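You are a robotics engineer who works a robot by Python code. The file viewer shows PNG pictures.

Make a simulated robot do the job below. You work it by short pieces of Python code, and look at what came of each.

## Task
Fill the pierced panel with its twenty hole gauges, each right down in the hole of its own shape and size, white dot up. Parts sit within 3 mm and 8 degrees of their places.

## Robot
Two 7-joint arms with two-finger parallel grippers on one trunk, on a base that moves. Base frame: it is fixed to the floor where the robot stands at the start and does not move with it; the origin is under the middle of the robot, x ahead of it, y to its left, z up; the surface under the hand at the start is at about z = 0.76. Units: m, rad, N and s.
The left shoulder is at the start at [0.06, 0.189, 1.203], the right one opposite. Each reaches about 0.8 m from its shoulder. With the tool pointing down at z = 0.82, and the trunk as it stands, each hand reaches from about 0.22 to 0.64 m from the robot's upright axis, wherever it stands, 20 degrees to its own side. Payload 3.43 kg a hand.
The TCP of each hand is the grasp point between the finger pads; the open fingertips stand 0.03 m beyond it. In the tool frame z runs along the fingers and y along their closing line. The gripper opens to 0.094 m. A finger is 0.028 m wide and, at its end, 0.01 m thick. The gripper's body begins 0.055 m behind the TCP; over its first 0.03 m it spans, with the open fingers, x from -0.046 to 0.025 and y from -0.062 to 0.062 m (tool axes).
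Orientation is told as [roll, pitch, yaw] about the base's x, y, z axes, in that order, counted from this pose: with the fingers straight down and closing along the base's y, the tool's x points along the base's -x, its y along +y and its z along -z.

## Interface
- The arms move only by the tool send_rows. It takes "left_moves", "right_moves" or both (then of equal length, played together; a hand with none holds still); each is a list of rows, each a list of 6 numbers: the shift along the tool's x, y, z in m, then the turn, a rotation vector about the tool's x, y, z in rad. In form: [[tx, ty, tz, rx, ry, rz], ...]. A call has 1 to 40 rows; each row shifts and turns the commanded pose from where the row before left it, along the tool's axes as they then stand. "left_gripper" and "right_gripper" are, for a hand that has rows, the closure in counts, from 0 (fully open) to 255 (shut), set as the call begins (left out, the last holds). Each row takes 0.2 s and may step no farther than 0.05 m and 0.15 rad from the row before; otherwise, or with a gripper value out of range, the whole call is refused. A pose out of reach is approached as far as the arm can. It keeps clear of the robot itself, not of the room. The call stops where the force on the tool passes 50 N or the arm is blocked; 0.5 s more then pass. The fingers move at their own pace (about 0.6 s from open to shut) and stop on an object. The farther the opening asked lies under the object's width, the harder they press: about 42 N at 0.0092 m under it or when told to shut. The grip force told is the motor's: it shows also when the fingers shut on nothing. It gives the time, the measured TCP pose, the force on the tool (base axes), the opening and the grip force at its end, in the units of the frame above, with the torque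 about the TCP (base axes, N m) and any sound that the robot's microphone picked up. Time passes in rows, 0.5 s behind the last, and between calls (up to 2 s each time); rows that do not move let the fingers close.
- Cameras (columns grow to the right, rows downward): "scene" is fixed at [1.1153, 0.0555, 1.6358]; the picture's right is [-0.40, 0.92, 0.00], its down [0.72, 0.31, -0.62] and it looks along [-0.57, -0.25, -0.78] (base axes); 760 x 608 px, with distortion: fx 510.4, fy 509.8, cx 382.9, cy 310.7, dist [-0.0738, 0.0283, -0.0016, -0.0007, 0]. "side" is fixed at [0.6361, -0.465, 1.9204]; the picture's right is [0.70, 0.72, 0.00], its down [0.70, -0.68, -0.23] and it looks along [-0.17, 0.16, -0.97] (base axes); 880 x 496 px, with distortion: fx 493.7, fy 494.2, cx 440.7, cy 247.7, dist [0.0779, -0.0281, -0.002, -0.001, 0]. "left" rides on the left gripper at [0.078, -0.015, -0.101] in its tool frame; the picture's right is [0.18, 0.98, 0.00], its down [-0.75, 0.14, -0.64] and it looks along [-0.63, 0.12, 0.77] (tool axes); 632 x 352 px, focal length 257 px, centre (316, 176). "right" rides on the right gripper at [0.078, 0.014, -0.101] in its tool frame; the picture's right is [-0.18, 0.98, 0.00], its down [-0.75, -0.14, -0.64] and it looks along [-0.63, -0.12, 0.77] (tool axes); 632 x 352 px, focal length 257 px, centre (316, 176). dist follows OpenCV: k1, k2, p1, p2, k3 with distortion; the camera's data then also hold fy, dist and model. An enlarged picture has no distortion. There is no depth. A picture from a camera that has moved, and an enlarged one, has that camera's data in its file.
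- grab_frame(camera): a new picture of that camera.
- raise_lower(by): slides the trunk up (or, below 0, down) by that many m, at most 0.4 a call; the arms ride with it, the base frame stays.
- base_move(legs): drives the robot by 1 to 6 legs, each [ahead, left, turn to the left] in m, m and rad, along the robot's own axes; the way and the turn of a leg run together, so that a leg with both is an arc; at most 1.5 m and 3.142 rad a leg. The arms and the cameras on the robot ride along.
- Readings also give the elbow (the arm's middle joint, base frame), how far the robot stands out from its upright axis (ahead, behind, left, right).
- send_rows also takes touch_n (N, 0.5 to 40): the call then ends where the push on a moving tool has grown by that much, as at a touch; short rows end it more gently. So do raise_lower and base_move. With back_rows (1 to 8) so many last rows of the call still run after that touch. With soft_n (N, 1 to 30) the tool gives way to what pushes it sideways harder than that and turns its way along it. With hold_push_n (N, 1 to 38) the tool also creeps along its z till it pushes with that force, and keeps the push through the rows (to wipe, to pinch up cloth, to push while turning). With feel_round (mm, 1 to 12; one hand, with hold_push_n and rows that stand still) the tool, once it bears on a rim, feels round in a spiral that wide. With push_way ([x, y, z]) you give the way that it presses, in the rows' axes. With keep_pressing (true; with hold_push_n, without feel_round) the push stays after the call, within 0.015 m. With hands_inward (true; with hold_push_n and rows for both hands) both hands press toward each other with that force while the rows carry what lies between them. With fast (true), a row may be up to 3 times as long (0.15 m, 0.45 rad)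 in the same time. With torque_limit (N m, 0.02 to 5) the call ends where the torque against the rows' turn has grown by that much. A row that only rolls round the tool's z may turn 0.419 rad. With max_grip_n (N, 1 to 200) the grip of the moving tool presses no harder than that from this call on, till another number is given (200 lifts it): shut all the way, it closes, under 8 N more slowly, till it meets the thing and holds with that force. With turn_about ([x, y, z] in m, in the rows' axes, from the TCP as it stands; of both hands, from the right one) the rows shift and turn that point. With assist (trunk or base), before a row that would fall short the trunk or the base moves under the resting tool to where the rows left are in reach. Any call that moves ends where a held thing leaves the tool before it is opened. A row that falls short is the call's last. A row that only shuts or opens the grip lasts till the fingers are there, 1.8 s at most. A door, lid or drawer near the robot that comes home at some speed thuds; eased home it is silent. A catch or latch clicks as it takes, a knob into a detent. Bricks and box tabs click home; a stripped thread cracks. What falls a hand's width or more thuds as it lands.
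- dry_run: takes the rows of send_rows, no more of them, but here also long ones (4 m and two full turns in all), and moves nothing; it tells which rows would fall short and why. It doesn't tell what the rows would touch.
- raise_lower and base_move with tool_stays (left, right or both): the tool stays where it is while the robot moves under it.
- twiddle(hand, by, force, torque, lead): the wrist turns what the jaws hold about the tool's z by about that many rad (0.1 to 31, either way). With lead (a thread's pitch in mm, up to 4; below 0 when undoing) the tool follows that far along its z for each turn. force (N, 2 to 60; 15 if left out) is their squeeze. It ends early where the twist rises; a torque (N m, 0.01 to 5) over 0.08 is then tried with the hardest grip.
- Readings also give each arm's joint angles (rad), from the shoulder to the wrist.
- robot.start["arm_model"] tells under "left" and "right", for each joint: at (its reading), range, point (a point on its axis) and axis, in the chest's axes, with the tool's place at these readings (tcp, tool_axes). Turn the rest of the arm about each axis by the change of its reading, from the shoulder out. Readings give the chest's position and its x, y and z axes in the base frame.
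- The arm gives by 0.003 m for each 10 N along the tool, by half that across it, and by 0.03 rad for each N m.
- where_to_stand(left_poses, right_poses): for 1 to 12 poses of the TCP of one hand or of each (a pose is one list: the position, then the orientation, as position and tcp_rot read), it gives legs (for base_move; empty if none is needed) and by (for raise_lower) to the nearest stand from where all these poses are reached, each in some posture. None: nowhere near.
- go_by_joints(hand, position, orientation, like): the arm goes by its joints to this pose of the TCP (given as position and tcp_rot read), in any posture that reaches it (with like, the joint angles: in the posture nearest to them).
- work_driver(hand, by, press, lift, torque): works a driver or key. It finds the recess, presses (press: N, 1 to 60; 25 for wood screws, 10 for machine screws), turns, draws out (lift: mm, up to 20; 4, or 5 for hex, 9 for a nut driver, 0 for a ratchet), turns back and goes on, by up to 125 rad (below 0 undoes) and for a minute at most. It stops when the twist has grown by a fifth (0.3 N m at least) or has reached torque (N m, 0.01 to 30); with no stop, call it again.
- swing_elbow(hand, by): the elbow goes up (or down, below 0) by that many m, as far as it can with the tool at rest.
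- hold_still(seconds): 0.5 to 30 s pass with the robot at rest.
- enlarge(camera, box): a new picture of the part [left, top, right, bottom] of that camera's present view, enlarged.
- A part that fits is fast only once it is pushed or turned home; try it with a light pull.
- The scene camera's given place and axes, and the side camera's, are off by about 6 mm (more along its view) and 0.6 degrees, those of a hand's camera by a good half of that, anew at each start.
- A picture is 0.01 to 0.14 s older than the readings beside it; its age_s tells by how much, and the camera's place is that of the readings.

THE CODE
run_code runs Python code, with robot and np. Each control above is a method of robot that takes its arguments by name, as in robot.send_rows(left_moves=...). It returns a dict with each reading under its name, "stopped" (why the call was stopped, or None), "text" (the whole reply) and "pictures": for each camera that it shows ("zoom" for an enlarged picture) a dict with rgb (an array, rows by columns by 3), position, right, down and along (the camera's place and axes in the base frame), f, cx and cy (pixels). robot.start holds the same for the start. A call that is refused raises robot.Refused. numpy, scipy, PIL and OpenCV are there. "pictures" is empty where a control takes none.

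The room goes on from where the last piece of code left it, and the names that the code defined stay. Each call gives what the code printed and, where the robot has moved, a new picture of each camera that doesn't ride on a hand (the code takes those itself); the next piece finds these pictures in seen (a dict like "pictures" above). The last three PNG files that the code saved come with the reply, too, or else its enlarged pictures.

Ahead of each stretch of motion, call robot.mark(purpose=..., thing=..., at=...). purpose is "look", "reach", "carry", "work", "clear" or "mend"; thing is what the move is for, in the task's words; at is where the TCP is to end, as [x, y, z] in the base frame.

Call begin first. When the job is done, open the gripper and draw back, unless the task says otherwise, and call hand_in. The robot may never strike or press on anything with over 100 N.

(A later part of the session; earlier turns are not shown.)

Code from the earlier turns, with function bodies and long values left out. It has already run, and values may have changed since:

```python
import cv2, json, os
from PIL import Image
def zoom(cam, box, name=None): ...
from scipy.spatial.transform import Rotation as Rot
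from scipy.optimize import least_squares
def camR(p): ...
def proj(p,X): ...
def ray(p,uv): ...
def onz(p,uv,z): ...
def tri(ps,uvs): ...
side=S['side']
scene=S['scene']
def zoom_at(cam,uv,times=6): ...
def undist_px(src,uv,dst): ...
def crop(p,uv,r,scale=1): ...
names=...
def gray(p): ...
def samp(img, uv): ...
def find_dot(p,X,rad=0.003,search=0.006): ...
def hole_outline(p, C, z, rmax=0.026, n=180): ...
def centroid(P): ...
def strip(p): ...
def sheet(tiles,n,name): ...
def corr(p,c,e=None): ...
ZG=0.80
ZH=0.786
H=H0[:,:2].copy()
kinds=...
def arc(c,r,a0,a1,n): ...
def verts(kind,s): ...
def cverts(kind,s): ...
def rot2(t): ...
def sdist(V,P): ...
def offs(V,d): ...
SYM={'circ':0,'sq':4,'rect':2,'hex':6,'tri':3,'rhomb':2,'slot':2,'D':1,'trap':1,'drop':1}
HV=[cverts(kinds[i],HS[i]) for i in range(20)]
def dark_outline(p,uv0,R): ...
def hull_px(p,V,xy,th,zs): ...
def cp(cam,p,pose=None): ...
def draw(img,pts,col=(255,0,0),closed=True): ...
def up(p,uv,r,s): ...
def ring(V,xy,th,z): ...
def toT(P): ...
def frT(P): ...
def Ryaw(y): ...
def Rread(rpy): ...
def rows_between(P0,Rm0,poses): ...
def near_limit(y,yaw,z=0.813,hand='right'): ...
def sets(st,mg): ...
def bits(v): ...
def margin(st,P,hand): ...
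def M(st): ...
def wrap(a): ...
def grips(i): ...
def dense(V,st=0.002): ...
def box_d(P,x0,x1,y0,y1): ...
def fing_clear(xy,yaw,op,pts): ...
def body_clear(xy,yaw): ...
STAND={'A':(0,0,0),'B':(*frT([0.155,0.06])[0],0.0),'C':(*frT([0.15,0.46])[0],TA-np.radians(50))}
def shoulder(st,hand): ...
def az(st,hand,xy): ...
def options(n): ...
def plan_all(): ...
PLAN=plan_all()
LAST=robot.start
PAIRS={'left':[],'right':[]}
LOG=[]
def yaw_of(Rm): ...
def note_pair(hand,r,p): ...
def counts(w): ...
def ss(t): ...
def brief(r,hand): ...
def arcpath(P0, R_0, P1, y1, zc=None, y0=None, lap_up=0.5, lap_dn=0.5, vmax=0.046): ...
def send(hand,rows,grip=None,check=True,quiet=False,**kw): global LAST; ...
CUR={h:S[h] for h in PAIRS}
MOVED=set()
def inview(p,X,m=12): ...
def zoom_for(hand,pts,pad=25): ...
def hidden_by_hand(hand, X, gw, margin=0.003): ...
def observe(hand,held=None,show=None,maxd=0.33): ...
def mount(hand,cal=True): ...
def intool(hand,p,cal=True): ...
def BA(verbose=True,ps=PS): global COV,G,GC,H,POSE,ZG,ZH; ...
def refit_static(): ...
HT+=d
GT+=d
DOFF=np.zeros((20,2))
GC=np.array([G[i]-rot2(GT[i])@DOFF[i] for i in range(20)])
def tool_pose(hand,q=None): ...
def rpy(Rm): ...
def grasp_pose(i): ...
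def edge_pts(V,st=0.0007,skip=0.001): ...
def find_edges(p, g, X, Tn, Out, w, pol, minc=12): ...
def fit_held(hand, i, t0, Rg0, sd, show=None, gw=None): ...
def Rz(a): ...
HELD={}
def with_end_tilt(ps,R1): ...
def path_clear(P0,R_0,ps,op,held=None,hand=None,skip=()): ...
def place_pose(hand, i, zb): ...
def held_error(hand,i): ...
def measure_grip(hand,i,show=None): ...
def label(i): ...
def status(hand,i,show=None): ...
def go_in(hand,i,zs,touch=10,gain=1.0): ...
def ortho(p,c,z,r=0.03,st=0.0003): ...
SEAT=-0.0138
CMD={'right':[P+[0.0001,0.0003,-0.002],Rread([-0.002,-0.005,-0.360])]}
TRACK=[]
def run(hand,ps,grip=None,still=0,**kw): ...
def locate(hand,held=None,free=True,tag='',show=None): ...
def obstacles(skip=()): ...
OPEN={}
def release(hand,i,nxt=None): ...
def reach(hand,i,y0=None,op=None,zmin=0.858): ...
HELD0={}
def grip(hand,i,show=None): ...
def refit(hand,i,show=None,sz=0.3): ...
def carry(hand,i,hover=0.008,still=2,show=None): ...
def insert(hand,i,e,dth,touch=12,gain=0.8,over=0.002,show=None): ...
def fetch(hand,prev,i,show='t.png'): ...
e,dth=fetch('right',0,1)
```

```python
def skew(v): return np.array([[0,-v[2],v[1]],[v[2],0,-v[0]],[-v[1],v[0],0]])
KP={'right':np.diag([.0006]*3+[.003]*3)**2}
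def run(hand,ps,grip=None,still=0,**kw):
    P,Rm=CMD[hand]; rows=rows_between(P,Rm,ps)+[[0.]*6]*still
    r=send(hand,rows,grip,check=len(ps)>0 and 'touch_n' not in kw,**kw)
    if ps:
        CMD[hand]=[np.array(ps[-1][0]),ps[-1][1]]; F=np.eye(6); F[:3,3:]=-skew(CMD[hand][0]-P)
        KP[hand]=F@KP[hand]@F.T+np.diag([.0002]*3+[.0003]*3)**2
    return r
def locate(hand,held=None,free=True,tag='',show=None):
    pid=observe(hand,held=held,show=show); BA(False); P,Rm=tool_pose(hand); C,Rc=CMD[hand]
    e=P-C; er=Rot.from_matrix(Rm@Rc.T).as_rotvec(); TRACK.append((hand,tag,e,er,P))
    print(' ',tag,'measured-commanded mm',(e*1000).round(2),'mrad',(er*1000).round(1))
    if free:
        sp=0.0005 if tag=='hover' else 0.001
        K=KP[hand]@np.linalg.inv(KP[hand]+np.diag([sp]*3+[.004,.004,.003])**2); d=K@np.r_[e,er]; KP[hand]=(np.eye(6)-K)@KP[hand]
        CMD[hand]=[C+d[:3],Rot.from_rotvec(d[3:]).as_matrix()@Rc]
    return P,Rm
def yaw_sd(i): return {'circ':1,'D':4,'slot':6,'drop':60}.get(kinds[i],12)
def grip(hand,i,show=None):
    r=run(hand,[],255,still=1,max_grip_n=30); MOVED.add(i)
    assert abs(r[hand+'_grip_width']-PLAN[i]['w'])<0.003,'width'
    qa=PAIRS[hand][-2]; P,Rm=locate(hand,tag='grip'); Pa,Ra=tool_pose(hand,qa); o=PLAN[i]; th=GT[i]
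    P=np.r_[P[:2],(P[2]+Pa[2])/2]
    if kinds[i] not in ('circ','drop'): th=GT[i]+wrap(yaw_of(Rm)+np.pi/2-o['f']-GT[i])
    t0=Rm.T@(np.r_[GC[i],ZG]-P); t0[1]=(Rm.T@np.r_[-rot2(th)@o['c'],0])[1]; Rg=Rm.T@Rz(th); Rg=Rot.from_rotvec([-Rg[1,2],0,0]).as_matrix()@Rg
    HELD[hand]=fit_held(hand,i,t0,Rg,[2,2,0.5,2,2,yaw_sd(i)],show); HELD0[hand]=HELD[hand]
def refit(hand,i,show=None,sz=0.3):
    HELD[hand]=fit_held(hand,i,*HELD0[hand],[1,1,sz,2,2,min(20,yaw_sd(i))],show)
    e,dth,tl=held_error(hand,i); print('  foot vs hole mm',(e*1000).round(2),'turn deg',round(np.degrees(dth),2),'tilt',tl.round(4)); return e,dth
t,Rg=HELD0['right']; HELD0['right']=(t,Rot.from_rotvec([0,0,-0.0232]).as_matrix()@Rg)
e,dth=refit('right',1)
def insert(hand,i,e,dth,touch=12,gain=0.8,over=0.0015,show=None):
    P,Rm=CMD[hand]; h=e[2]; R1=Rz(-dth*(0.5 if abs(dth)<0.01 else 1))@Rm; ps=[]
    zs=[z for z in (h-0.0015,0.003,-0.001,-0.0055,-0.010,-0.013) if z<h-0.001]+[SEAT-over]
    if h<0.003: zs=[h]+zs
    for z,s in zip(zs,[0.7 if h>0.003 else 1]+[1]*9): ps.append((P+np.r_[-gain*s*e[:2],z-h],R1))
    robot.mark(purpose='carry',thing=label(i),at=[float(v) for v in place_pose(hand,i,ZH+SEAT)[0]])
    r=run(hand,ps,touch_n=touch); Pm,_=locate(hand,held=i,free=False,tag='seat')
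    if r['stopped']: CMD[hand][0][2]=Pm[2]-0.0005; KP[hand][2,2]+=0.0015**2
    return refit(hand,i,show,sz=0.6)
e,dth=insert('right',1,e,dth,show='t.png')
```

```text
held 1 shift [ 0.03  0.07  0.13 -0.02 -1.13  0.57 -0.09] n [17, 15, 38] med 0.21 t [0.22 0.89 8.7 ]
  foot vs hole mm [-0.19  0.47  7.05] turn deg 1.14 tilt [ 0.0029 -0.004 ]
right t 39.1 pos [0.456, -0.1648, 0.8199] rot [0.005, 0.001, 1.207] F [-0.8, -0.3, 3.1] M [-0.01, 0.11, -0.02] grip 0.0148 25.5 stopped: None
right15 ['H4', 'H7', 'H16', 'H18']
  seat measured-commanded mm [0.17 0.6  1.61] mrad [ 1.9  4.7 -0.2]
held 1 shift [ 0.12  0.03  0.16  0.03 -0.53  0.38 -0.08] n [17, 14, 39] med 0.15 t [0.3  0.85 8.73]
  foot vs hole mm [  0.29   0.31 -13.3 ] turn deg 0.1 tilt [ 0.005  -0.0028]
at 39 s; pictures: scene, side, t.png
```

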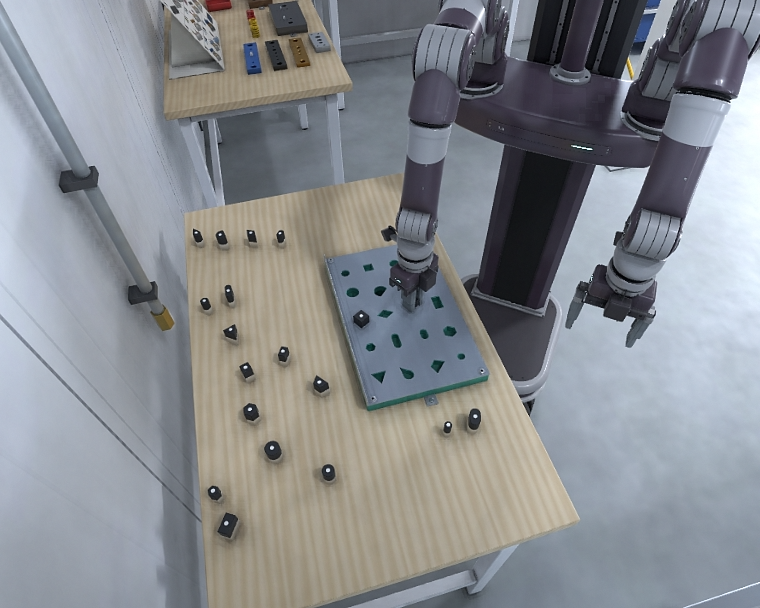

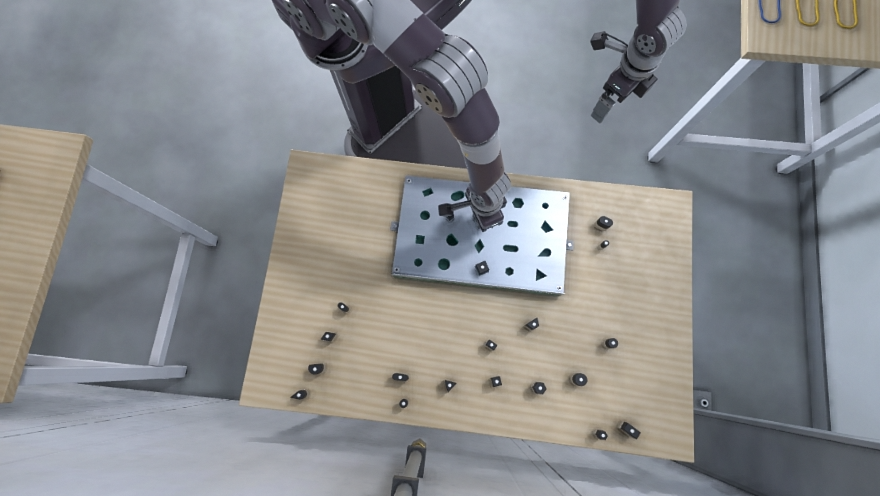

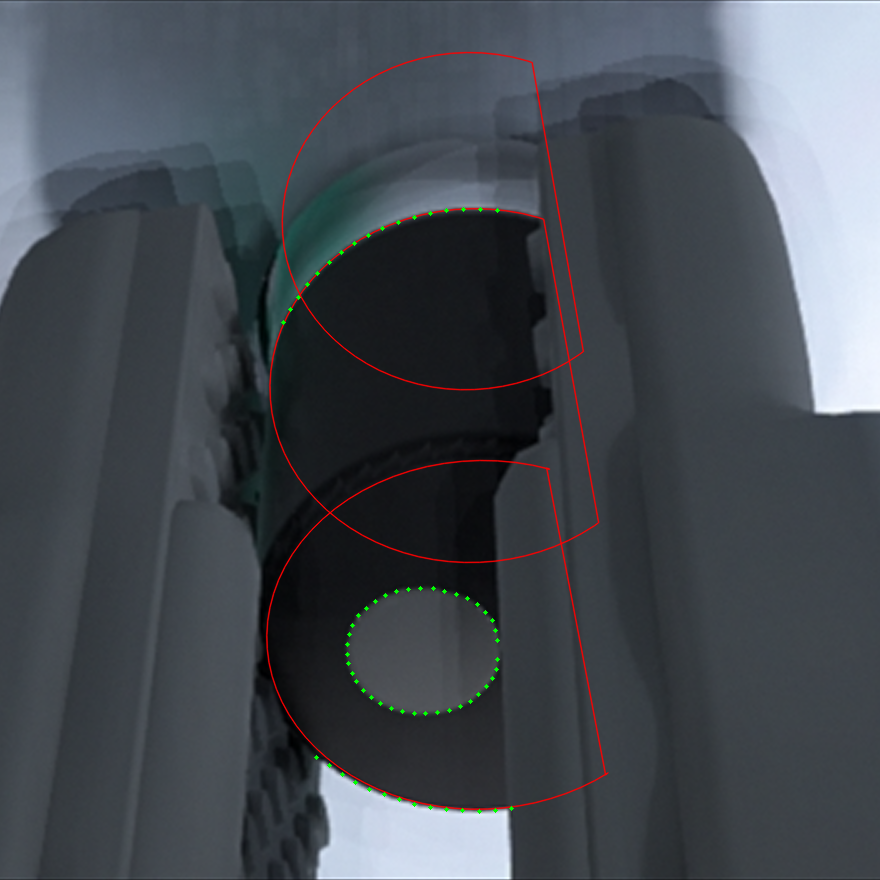

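```python
SD={}   # seated dots: offset from the hole's centre
def seated_check(ids,verbose=True):
    for i in ids:
        sy=SYM[kinds[i]]; X=np.r_[H[i]+rot2(HT[i])@DOFF[i],ZH+0.026]; ps=[];uv=[]
        for c,src in (('side',side),('scene',scene)):
            p=cp(c,zoom_at(c,proj(cp(c,src),X)[0])); d=X-p['position']; dist=np.linalg.norm(d); k=np.sqrt(abs(d[2])/dist/(d@p['along']/dist)**3)
            r=find_dot(p,X,rad=0.0035*k,search=0.004)
            if r is not None and 0.88<r[1]/(np.pi*(0.0035*k*p['f']/dist)**2)<1.15 and np.linalg.norm(r[0]-proj(p,X)[0])<12: ps.append(p); uv.append(r[0])
        if len(ps)==2:
            Y,e=tri(ps,uv); SD[i]=Y-np.r_[H[i],ZH]
            if verbose: print('seated',i,names[i],'top over panel',round((Y[2]-ZH)*1000,2),'off',((Y-X)[:2]*1000).round(2),'px',np.round(e,2))
        elif verbose: print('seated',i,'hidden in a camera')
release('right',1,3); e=reach('right',3,y0=PLAN[1]['yh'])
seated_check([2,0,1])
assert abs(e[0])<0.004 and abs(e[1])<0.0025 and abs(e[2])<0.003,'off'
grip('right',3); e,dth=carry('right',3,show='t.png')
```

```text
open to 0.0269 room 0.0415
right t 40.1 pos [0.4557, -0.1645, 0.82] rot [0.005, 0.001, 1.207] F [0.2, 0.3, 0.5] M [0.01, -0.01, -0.02] grip 0.0264 0.1 stopped: None
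reach rows 18 laps 0.55 0.55 clear [0.0051 0.0064 0.2222]
right t 44.3 pos [0.3793, -0.537, 0.8131] rot [0.001, -0.001, 0.134] F [0.2, 0.5, -0.4] M [0.01, -0.02, 0.0] grip 0.0264 0.1 stopped: None
right16 ['G4', 'G6']
  reach measured-commanded mm [-0.63 -0.42 -0.1 ] mrad [ 1.2  0.5 -3. ]
  off the grasp, tool axes mm [ 0.69 -0.32  0.13] yaw -0.003
seated 2 sq_l top over panel 26.1 off [0.25 0.07] px [0.08 0.08]
seated 0 sq_s top over panel 26.25 off [ 0.37 -0.47] px [0.07 0.07]
seated 1 D_s top over panel 26.27 off [0.58 0.3 ] px [0.08 0.09]
right t 45.3 pos [0.3791, -0.5366, 0.8132] rot [-0.001, 0.001, 0.134] F [0.2, -0.2, 1.2] M [0.01, 0.04, 0.01] grip 0.0131 28.2 stopped: None
right17 ['G4', 'G6']
  grip measured-commanded mm [-0.59  0.05  0.27] mrad [-2.7  1.4 -1. ]
held 3 shift [ 0.39  0.12 -0.31  0.9   0.1  -1.09 -0.12] n [17, 13, 27] med 0.16 t [-0.9   0.12 10.71]
carry rows 18 laps 0.7 0.7 clear [0.029 0.223 0.008]
right t 50.0 pos [0.5158, -0.1153, 0.8416] rot [-0.001, 0.007, 0.677] F [-0.3, 0.2, -1.1] M [-0.02, 0.02, -0.02] grip 0.0131 27.2 stopped: None
right18 ['G12', 'H7', 'H13', 'H16', 'H19']
  hover measured-commanded mm [ 0.63  0.55 -0.1 ] mrad [-5.9  2.4 -4.5]
held 3 shift [ 0.02 -0.02  0.01  0.63 -0.28 -0.83 -0.2 ] n [18, 12, 29] med 0.16 t [-0.88  0.1  10.72]
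  foot vs hole mm [0.56 0.1  7.88] turn deg -0.22 tilt [0.0018 0.0062]
at 50 s; pictures: scene, side, t2.png, t.png
```

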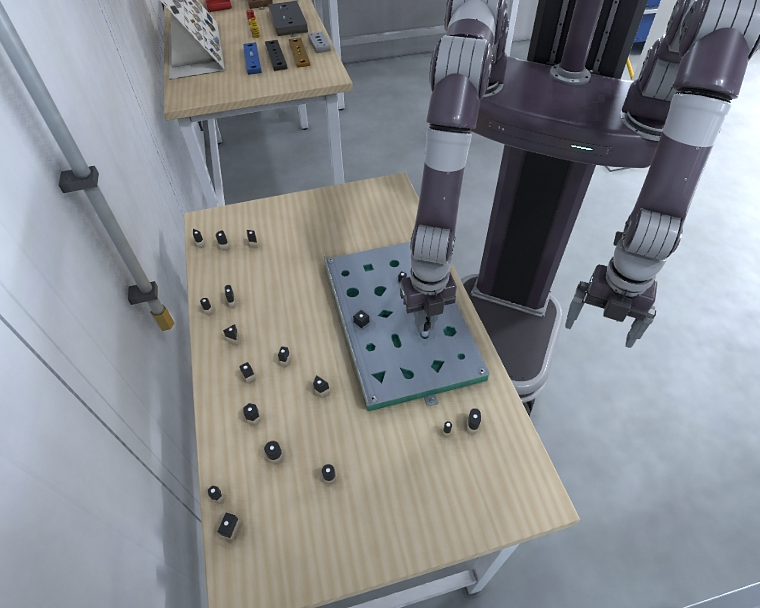

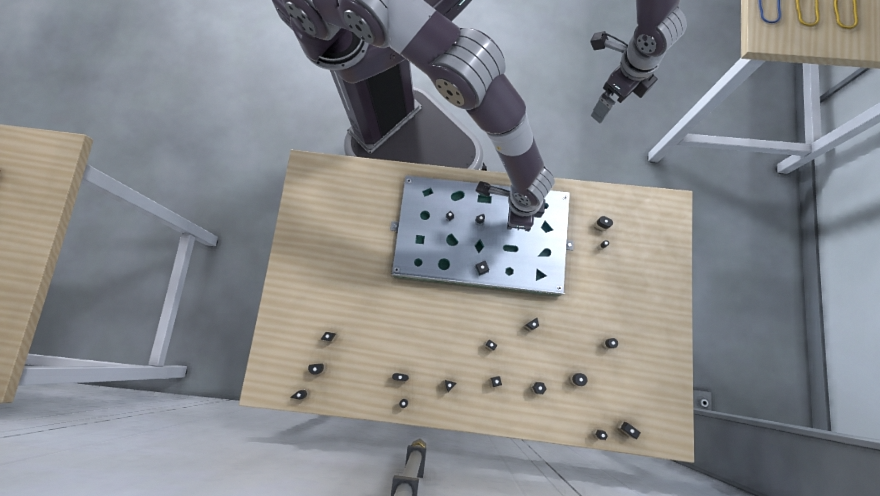

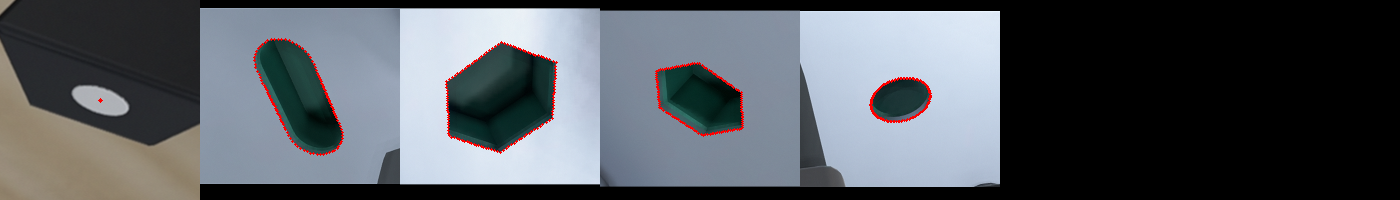

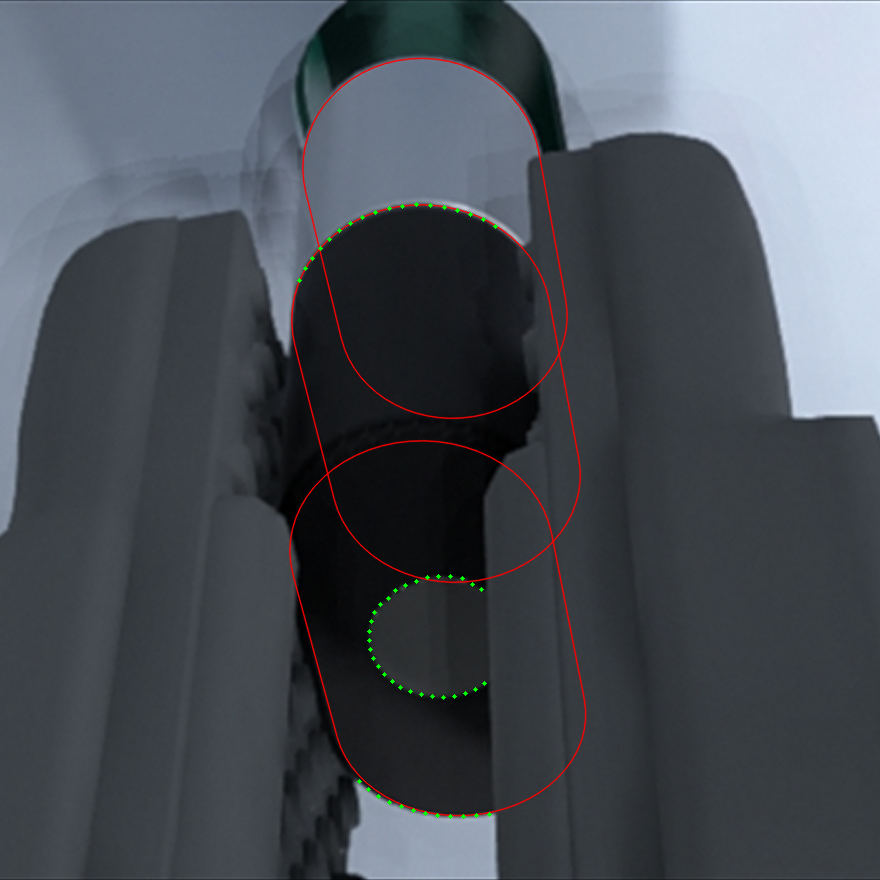

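```python
def seated(hand,e):
    return e[2]<-0.0128 and np.abs(e[:2]).max()<0.001
e,dth=insert('right',3,e,dth); assert seated('right',e),'not seated'
e,dth=fetch('right',3,4)
```

```text
right t 51.6 pos [0.5136, -0.1149, 0.8214] rot [-0.002, 0.004, 0.685] F [-0.9, -0.3, 2.8] M [-0.01, 0.02, 0.01] grip 0.0131 28.3 stopped: None
right19 ['G12', 'H7', 'H13', 'H16']
  seat measured-commanded mm [-0.02  0.3   2.29] mrad [-2.5 -1.6  1. ]
held 3 shift [ 0.03  0.    0.    0.72 -0.18 -0.83 -0.24] n [18, 12, 29] med 0.13 t [-0.88  0.12 10.71]
  foot vs hole mm [  0.14   0.14 -12.96] turn deg 0.14 tilt [-0.0019  0.0037]
open to 0.0313 room 0.0562
right t 52.2 pos [0.5159, -0.1154, 0.8184] rot [-0.002, 0.004, 0.685] F [-0.3, 0.2, 0.0] M [0.0, 0.01, 0.0] grip 0.0307 0.0 stopped: None
reach rows 20 laps 0.55 0.55 clear [0.0081 0.0064 0.1675]
right t 57.2 pos [0.4095, -0.6044, 0.812] rot [-0.005, 0.001, 0.652] F [-0.6, 0.4, 1.0] M [-0.04, -0.05, -0.01] grip 0.0307 0.1 stopped: None
right20 ['G5', 'G6']
  reach measured-commanded mm [0.94 0.07 0.03] mrad [-3.8 -1.2  4.5]
  off the grasp, tool axes mm [-0.77 -0.66  0.  ] yaw 0.0045
right t 58.3 pos [0.4095, -0.6041, 0.8115] rot [0.001, 0.002, 0.651] F [-0.2, -0.3, -0.1] M [0.02, -0.01, 0.0] grip 0.0175 28.3 stopped: None
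right21 ['G5', 'G6']
  grip measured-commanded mm [1.09 0.29 0.08] mrad [0.5 1.7 3.5]
held 4 shift [-0.53  0.05 -0.72 -0.18  0.09  0.72 -0.16] n [24, 20, 40] med 0.13 t [ 0.77  0.05 10.35]
carry rows 17 laps 0.7 0.7 clear [0.016 0.167 0.008]
right t 62.9 pos [0.4977, -0.2081, 0.8413] rot [0.001, 0.005, 1.678] F [-0.5, -0.4, -0.8] M [0.0, 0.04, 0.0] grip 0.0175 27.7 stopped: None
right22 ['H5', 'H9', 'H16', 'H18']
  hover measured-commanded mm [ 0.99  1.22 -0.43] mrad [-3.4 -0.  -5. ]
held 4 shift [ 0.14  0.1  -0.12 -0.21  0.31  1.28  0.12] n [24, 20, 40] med 0.08 t [ 0.91  0.15 10.23]
  foot vs hole mm [0.99 0.79 7.7 ] turn deg -0.36 tilt [0.0002 0.0037]
at 63 s; pictures: scene, side, t2.png, t.png
```

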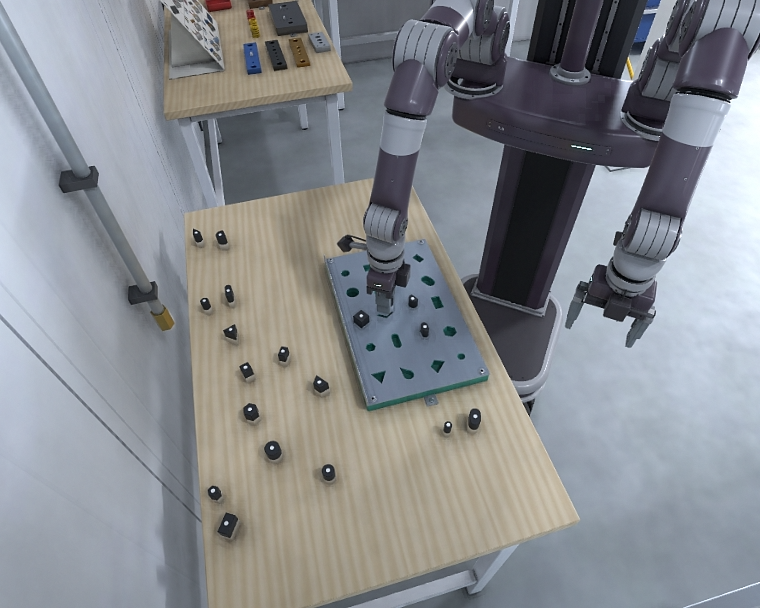

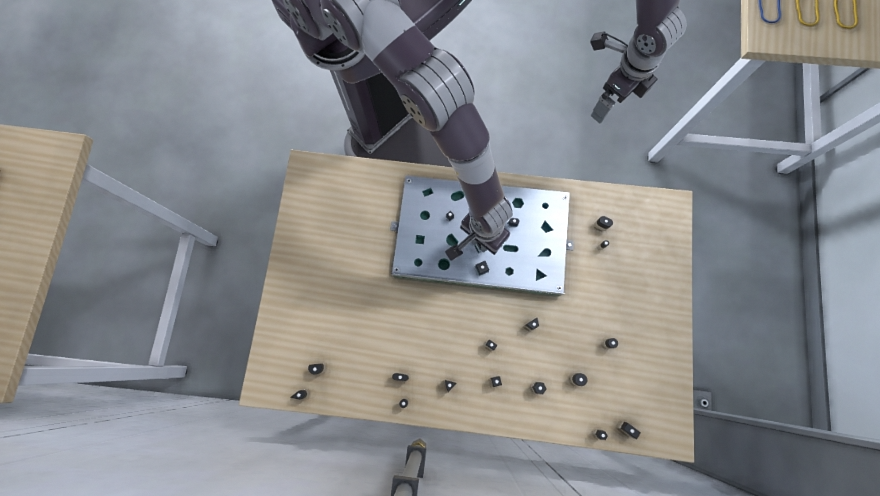

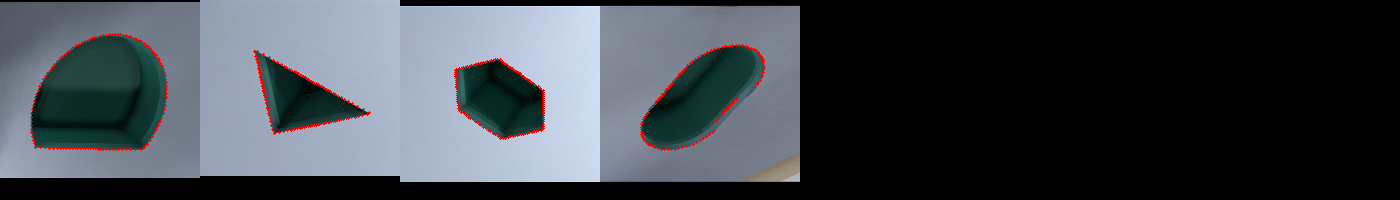

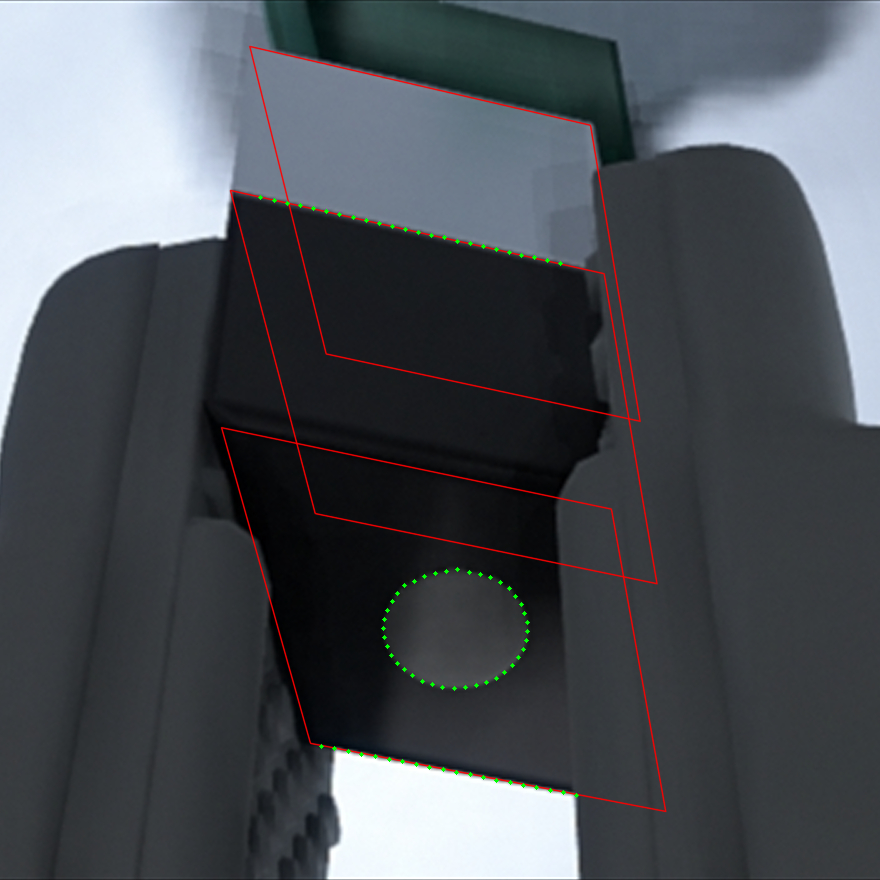

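```python
GV=[offs(HV[i],-0.00092) for i in range(20)]
MOD=dict(zb=-0.0222,ch=0.0006,zt=-0.0002)
def fit_held(hand,i,t0,Rg0,sd,show=None,gw=None,verbose=True):
    V=GV[i]; E,N=edge_pts(V); Tn=np.c_[-N[:,1],N[:,0],np.zeros(len(N))]; N3=np.c_[N,np.zeros(len(N))]
    m=mount(hand); base=dict(CUR[hand]); base.update(m)
    box=np.vstack([np.c_[V,np.full(len(V),z)] for z in (0,-.046)])@Rg0.T+t0; uv=proj(base,box); lo,hi=uv.min(0),uv.max(0); sz=hi-lo+10
    p=intool(hand,zoom_at(hand,(lo+hi)/2,min(6,632/sz[0],352/sz[1]))); g=gray(p); gw=gw or PLAN[i]['w']
    def T(x): return t0+x[:3]/1000, Rot.from_rotvec(x[3:6]/1000).as_matrix()@Rg0
    dc=np.r_[DOFF[i],0]; X=t0+Rg0@dc; d=X-p['position']; dist=np.linalg.norm(d); k=np.sqrt(abs(d[2])/dist/(d@p['along']/dist)**3)
    x=np.zeros(7); dot=find_dot(p,X,rad=0.0035*k,search=0.003)
    if dot is not None:
        dx=(onz(p,dot[0],X[2])[0]-X)[:2]*1000
        if np.abs(dx).max()<3*sd[0]: x[:2]=dx
    a=np.arange(40)*2*np.pi/40; Dn=np.c_[np.cos(a),np.sin(a),0*a]; Dt=np.c_[-np.sin(a),np.cos(a),0*a]
    def visible(Xt):
        c=p['position']; ok=np.ones(len(Xt),bool)
        for z in np.arange(-0.05,0.0311,0.001):
            tt=(z-c[2])/(Xt[:,2]-c[2]); A=c+(Xt-c)*tt[:,None]; ok&=~((tt<=1)&(np.abs(A[:,0])<0.0145)&(np.abs(A[:,1])>gw/2-0.0012))
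        return ok
    for w in (14,6,3,3):
        t,Rg=T(x); cg=Rg.T@(p['position']-t); v=cg[:2]-E; face=(v*N).sum(1)/np.linalg.norm(v,axis=1); sets=[]
        for L,Tt,Out,mk,isdot in ((np.c_[E,np.full(len(E),MOD['zb'])],Tn,np.tile([0,0,-1.],(len(E),1)),face>0.25,0),(np.c_[E-N*MOD['ch'],np.full(len(E),MOD['zt'])],Tn,N3,face<-0.5,0),(dc+Dn*0.0035,Dt,-Dn,np.ones(40,bool),1)):
            Xt=L@Rg.T+t; mk=mk&visible(Xt)
            if not mk.any(): continue
            u,n,ok=find_edges(p,g,Xt[mk],Tt[mk]@Rg.T,Out[mk]@Rg.T,w,1); sets.append((L[mk][ok],u[ok],n[ok],isdot,L[mk][ok,2].mean() if ok.any() else 0))
        def f(x):
            t,Rg=T(x); r=[]
            for L,u,n,isdot,zz in sets:
                if len(L): r.append((((proj(p,L@Rg.T+t)-u)*n).sum(1)+x[6]*isdot)/(1.5 if isdot or zz<-.01 else 4.0))
            return np.r_[np.concatenate(r),x[:6]/np.array(sd),x[6]/2]
        s=least_squares(f,x,loss='soft_l1',f_scale=0.7); x=s.x
    t,Rg=T(x); rr=s.fun[:-7]
    if show:
        q=up(p,np.array([316,176.]),176,2)
        for z,dd in ((0,.0007),(-.0222,0),(-.04,0)): draw(q['rgb'],proj(q,np.c_[offs(V,-dd),np.full(len(V),z)]@Rg.T+t),(255,0,0))
        P,Rm=tool_pose(hand); draw(q['rgb'],proj(q,(ring(HV[i],H[i],HT[i],ZH)-P)@Rm),(255,255,0))
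        for L,u,n,_,_ in sets:
            for b in u: cv2.circle(q['rgb'],tuple(np.round((b-[140,0])*2-.5).astype(int)),1,(0,255,0),-1)
        Image.fromarray(q['rgb']).save(show)
    if verbose: print('  held',i,'shift',x.round(2),'n',[len(a[0]) for a in sets],'res px',[round(float(np.median(((proj(p,L@Rg.T+t)-u)*n).sum(1))),2) for L,u,n,_,_ in sets if len(L)],'t',(t*1000).round(2))
    return t,Rg
t,Rg=HELD0['right']; HELD0['right']=(t+[-0.0004,0,0.0007],Rg)
e,dth=refit('right',4,'t2.png')
e,dth=insert('right',4,e,dth,gain=0.9,show='t.png')
```

```text
held 4 shift [-0.04 -0.    0.03  0.13 -0.34 -0.31 -0.19] n [25, 19, 40] res px [0.05, -0.51, 0.16] t [ 0.33  0.05 11.08]
  foot vs hole mm [1.04 1.4  6.84] turn deg -0.27 tilt [-0.0001  0.003 ]
right t 64.6 pos [0.4981, -0.2107, 0.8208] rot [0.001, 0.003, 1.689] F [0.8, 1.2, -0.3] M [0.02, -0.03, -0.02] grip 0.0175 28.0 stopped: None
right23 ['H5', 'H9', 'H16']
  seat measured-commanded mm [0.3  0.33 1.21] mrad [-1.3 -0.3  1.7]
  held 4 shift [-0.09 -0.08  0.09  0.16 -0.34 -0.01 -0.24] n [25, 19, 40] res px [0.04, -0.58, 0.19] t [ 0.28 -0.03 11.14]
  foot vs hole mm [ 1.000e-02 -0.000e+00 -1.393e+01] turn deg 0.19 tilt [-0.0004  0.0014]
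at 65 s; pictures: scene, side, t2.png, t.png
```

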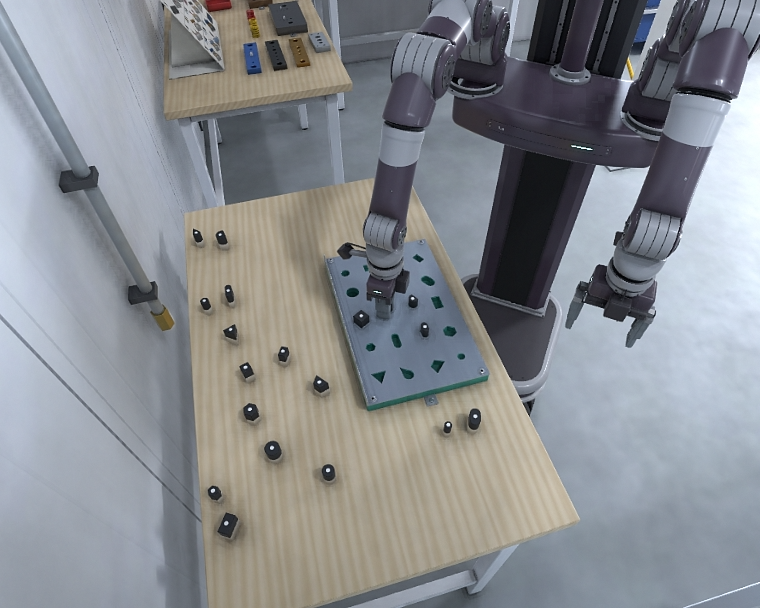

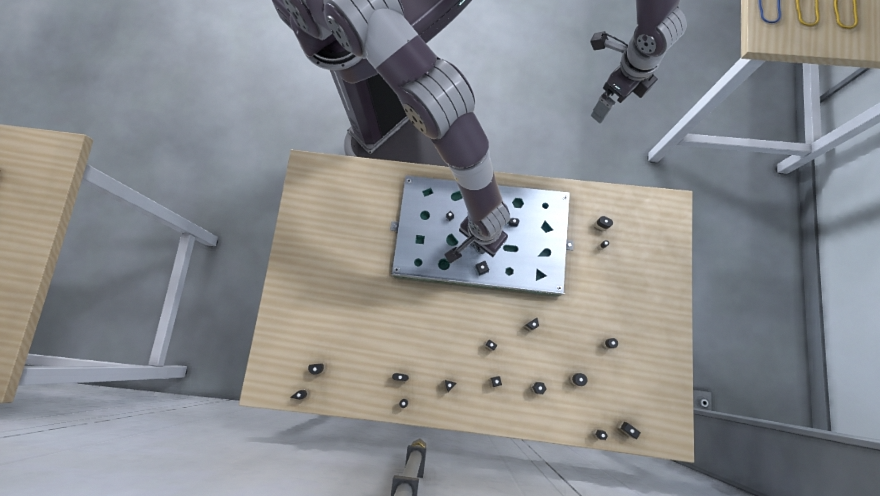

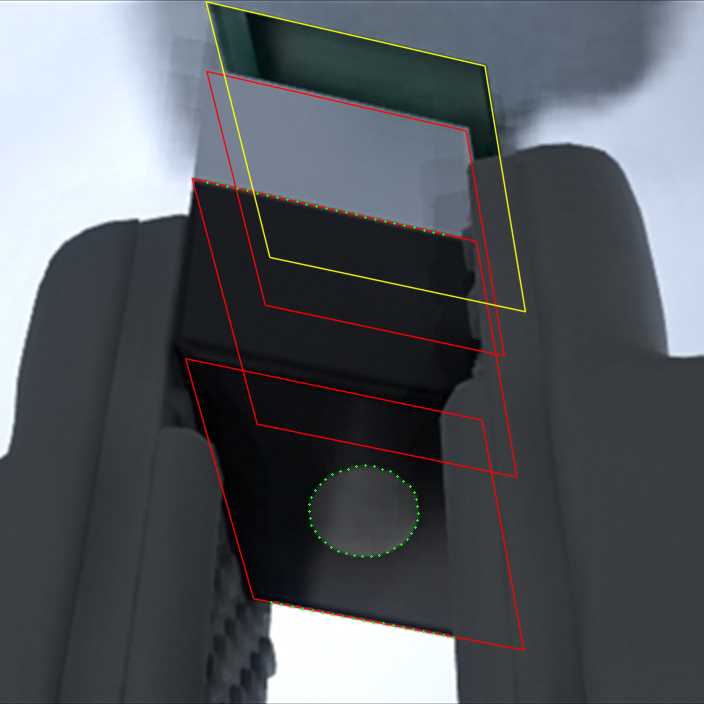

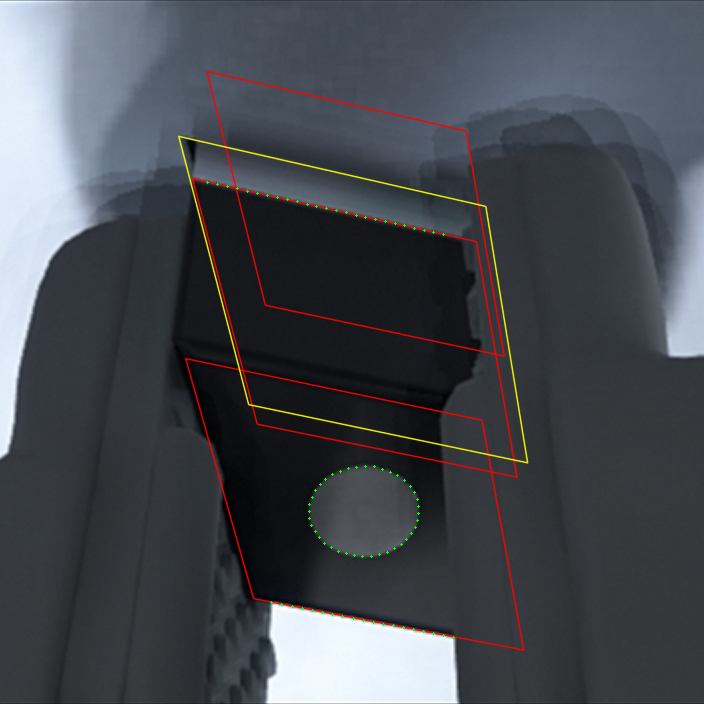

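```python
release('right',4,5)
leg=np.array(STAND['B'][:2])-np.array(LAST['robot x, y, heading'][:2])
g5,y5=grasp_pose(5); tgt=np.r_[g5[:2]-leg,0.875]; P,Rm=CMD['right']
for lu in (.7,.55,.4,.25):
    ps=arcpath(P,Rm,tgt,y5,0.875,y0=PLAN[4]['yh'],lap_up=lu); c=path_clear(P,Rm,ps,OPEN['right']); st=path_clear(P,Rm,[(P,Rm)],OPEN['right'])
    if c[0]>st[0]-.0007: break
print(lu,len(ps),c,leg)
robot.mark(purpose='reach',thing=label(5),at=[float(v) for v in tgt])
r=run('right',ps); assert r['stopped'] is None
locate('right',tag='reach'); seated_check([3,4,2,1])
def drive(legs):
    global LAST
    b0=np.array(LAST['robot x, y, heading']); r=robot.base_move(legs=legs); LAST=r; LOG.append({k:v for k,v in r.items() if k!='pictures'}); b1=np.array(r['robot x, y, heading'])
    for h in ('left','right'):
        p=robot.grab_frame(camera=h)['pictures'][h]; CUR[h]=p; note_pair(h,r,p)
        if h in CMD:
            P,Rm=CMD[h]; A=Rz(b1[2]-b0[2]); CMD[h]=[A@(P-np.r_[b0[:2],0])+np.r_[b1[:2],0],A@Rm]; KP[h]=KP[h]+np.diag([.002,.002,.001,.001,.001,.003])**2
    print(r['text']); return r
robot.mark(purpose='reach',thing=label(5),at=[float(g5[0]),float(g5[1]),0.875])
r=drive([[float(leg[0]),float(leg[1]),0.0]])
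locate('right',tag='reach')
```

```text
open to 0.0346 room 0.0119
right t 65.2 pos [0.4977, -0.2105, 0.8193] rot [0.003, 0.001, 1.687] F [-1.2, 0.5, -0.7] M [-0.01, 0.0, 0.01] grip 0.0345 0.1 stopped: None
0.55 17 (np.float64(0.007772405178890569), np.float64(0.24860143798230822), 1) [ 0.14448943 -0.08412067]
right t 69.8 pos [0.2982, -0.5863, 0.8754] rot [0.001, -0.004, 0.882] F [0.3, -0.5, -0.4] M [-0.02, -0.01, 0.0] grip 0.0345 0.1 stopped: None
right24 ['G5', 'G6']
  reach measured-commanded mm [-0.57 -0.3   0.79] mrad [ 2.5 -0.2 -2. ]
seated 3 slot_s top over panel 26.24 off [0.31 0.49] px [0.01 0.01]
seated 4 rhomb top over panel 26.03 off [-0.13 -0.32] px [0.01 0.01]
seated 2 sq_l top over panel 26.1 off [0.25 0.07] px [0.08 0.08]
seated 1 D_s top over panel 26.28 off [0.57 0.3 ] px [0.08 0.09]
clock: 71.8
left_position: [0.6331, 0.1093, 0.9569]
left_tcp_rot: [0.003, 0.003, -0.002]
left_contact_force: [0.7, -0.7, 0.9]
left_moment: [0.02, -0.01, 0.01]
left_grip_width: 0.0936
left_grip_force: 0.2
left_joint angles: [0.016, 0.698, 0.356, 1.531, 0.0, 0.559, -0.016]
left_elbow: [0.4571, 0.1061, 1.3721]
right_position: [0.4391, -0.6721, 0.8761]
right_tcp_rot: [0.002, -0.003, 0.879]
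right_contact_force: [0.3, 0.6, -0.2]
right_moment: [0.0, -0.01, 0.02]
right_grip_width: 0.0345
right_grip_force: 0.1
right_joint angles: [1.035, 0.923, 0.466, 1.194, 0.005, 0.559, -1.922]
right_elbow: [0.3475, -0.5263, 1.2934]
trunk travel left (down, up): [-0.775, 0.215]
robot x, y, heading: [0.1421, -0.088, -0.003]
stands out: [0.537, 0.258, 0.258, 0.661]
chest position: [0.1432, -0.0862, 1.2029]
chest axes: [[1.0, -0.0015, -0.0016], [0.0015, 1.0, 0.0012], [0.0016, -0.0012, 1.0]]
right25 ['G5', 'G6']
  reach measured-commanded mm [ 2.06  4.81 -0.16] mrad [ 2.6 -1.9  2.4]
at 72 s; pictures: scene, side, 387_zoom.png, 391_zoom.png, 392_zoom.png
```

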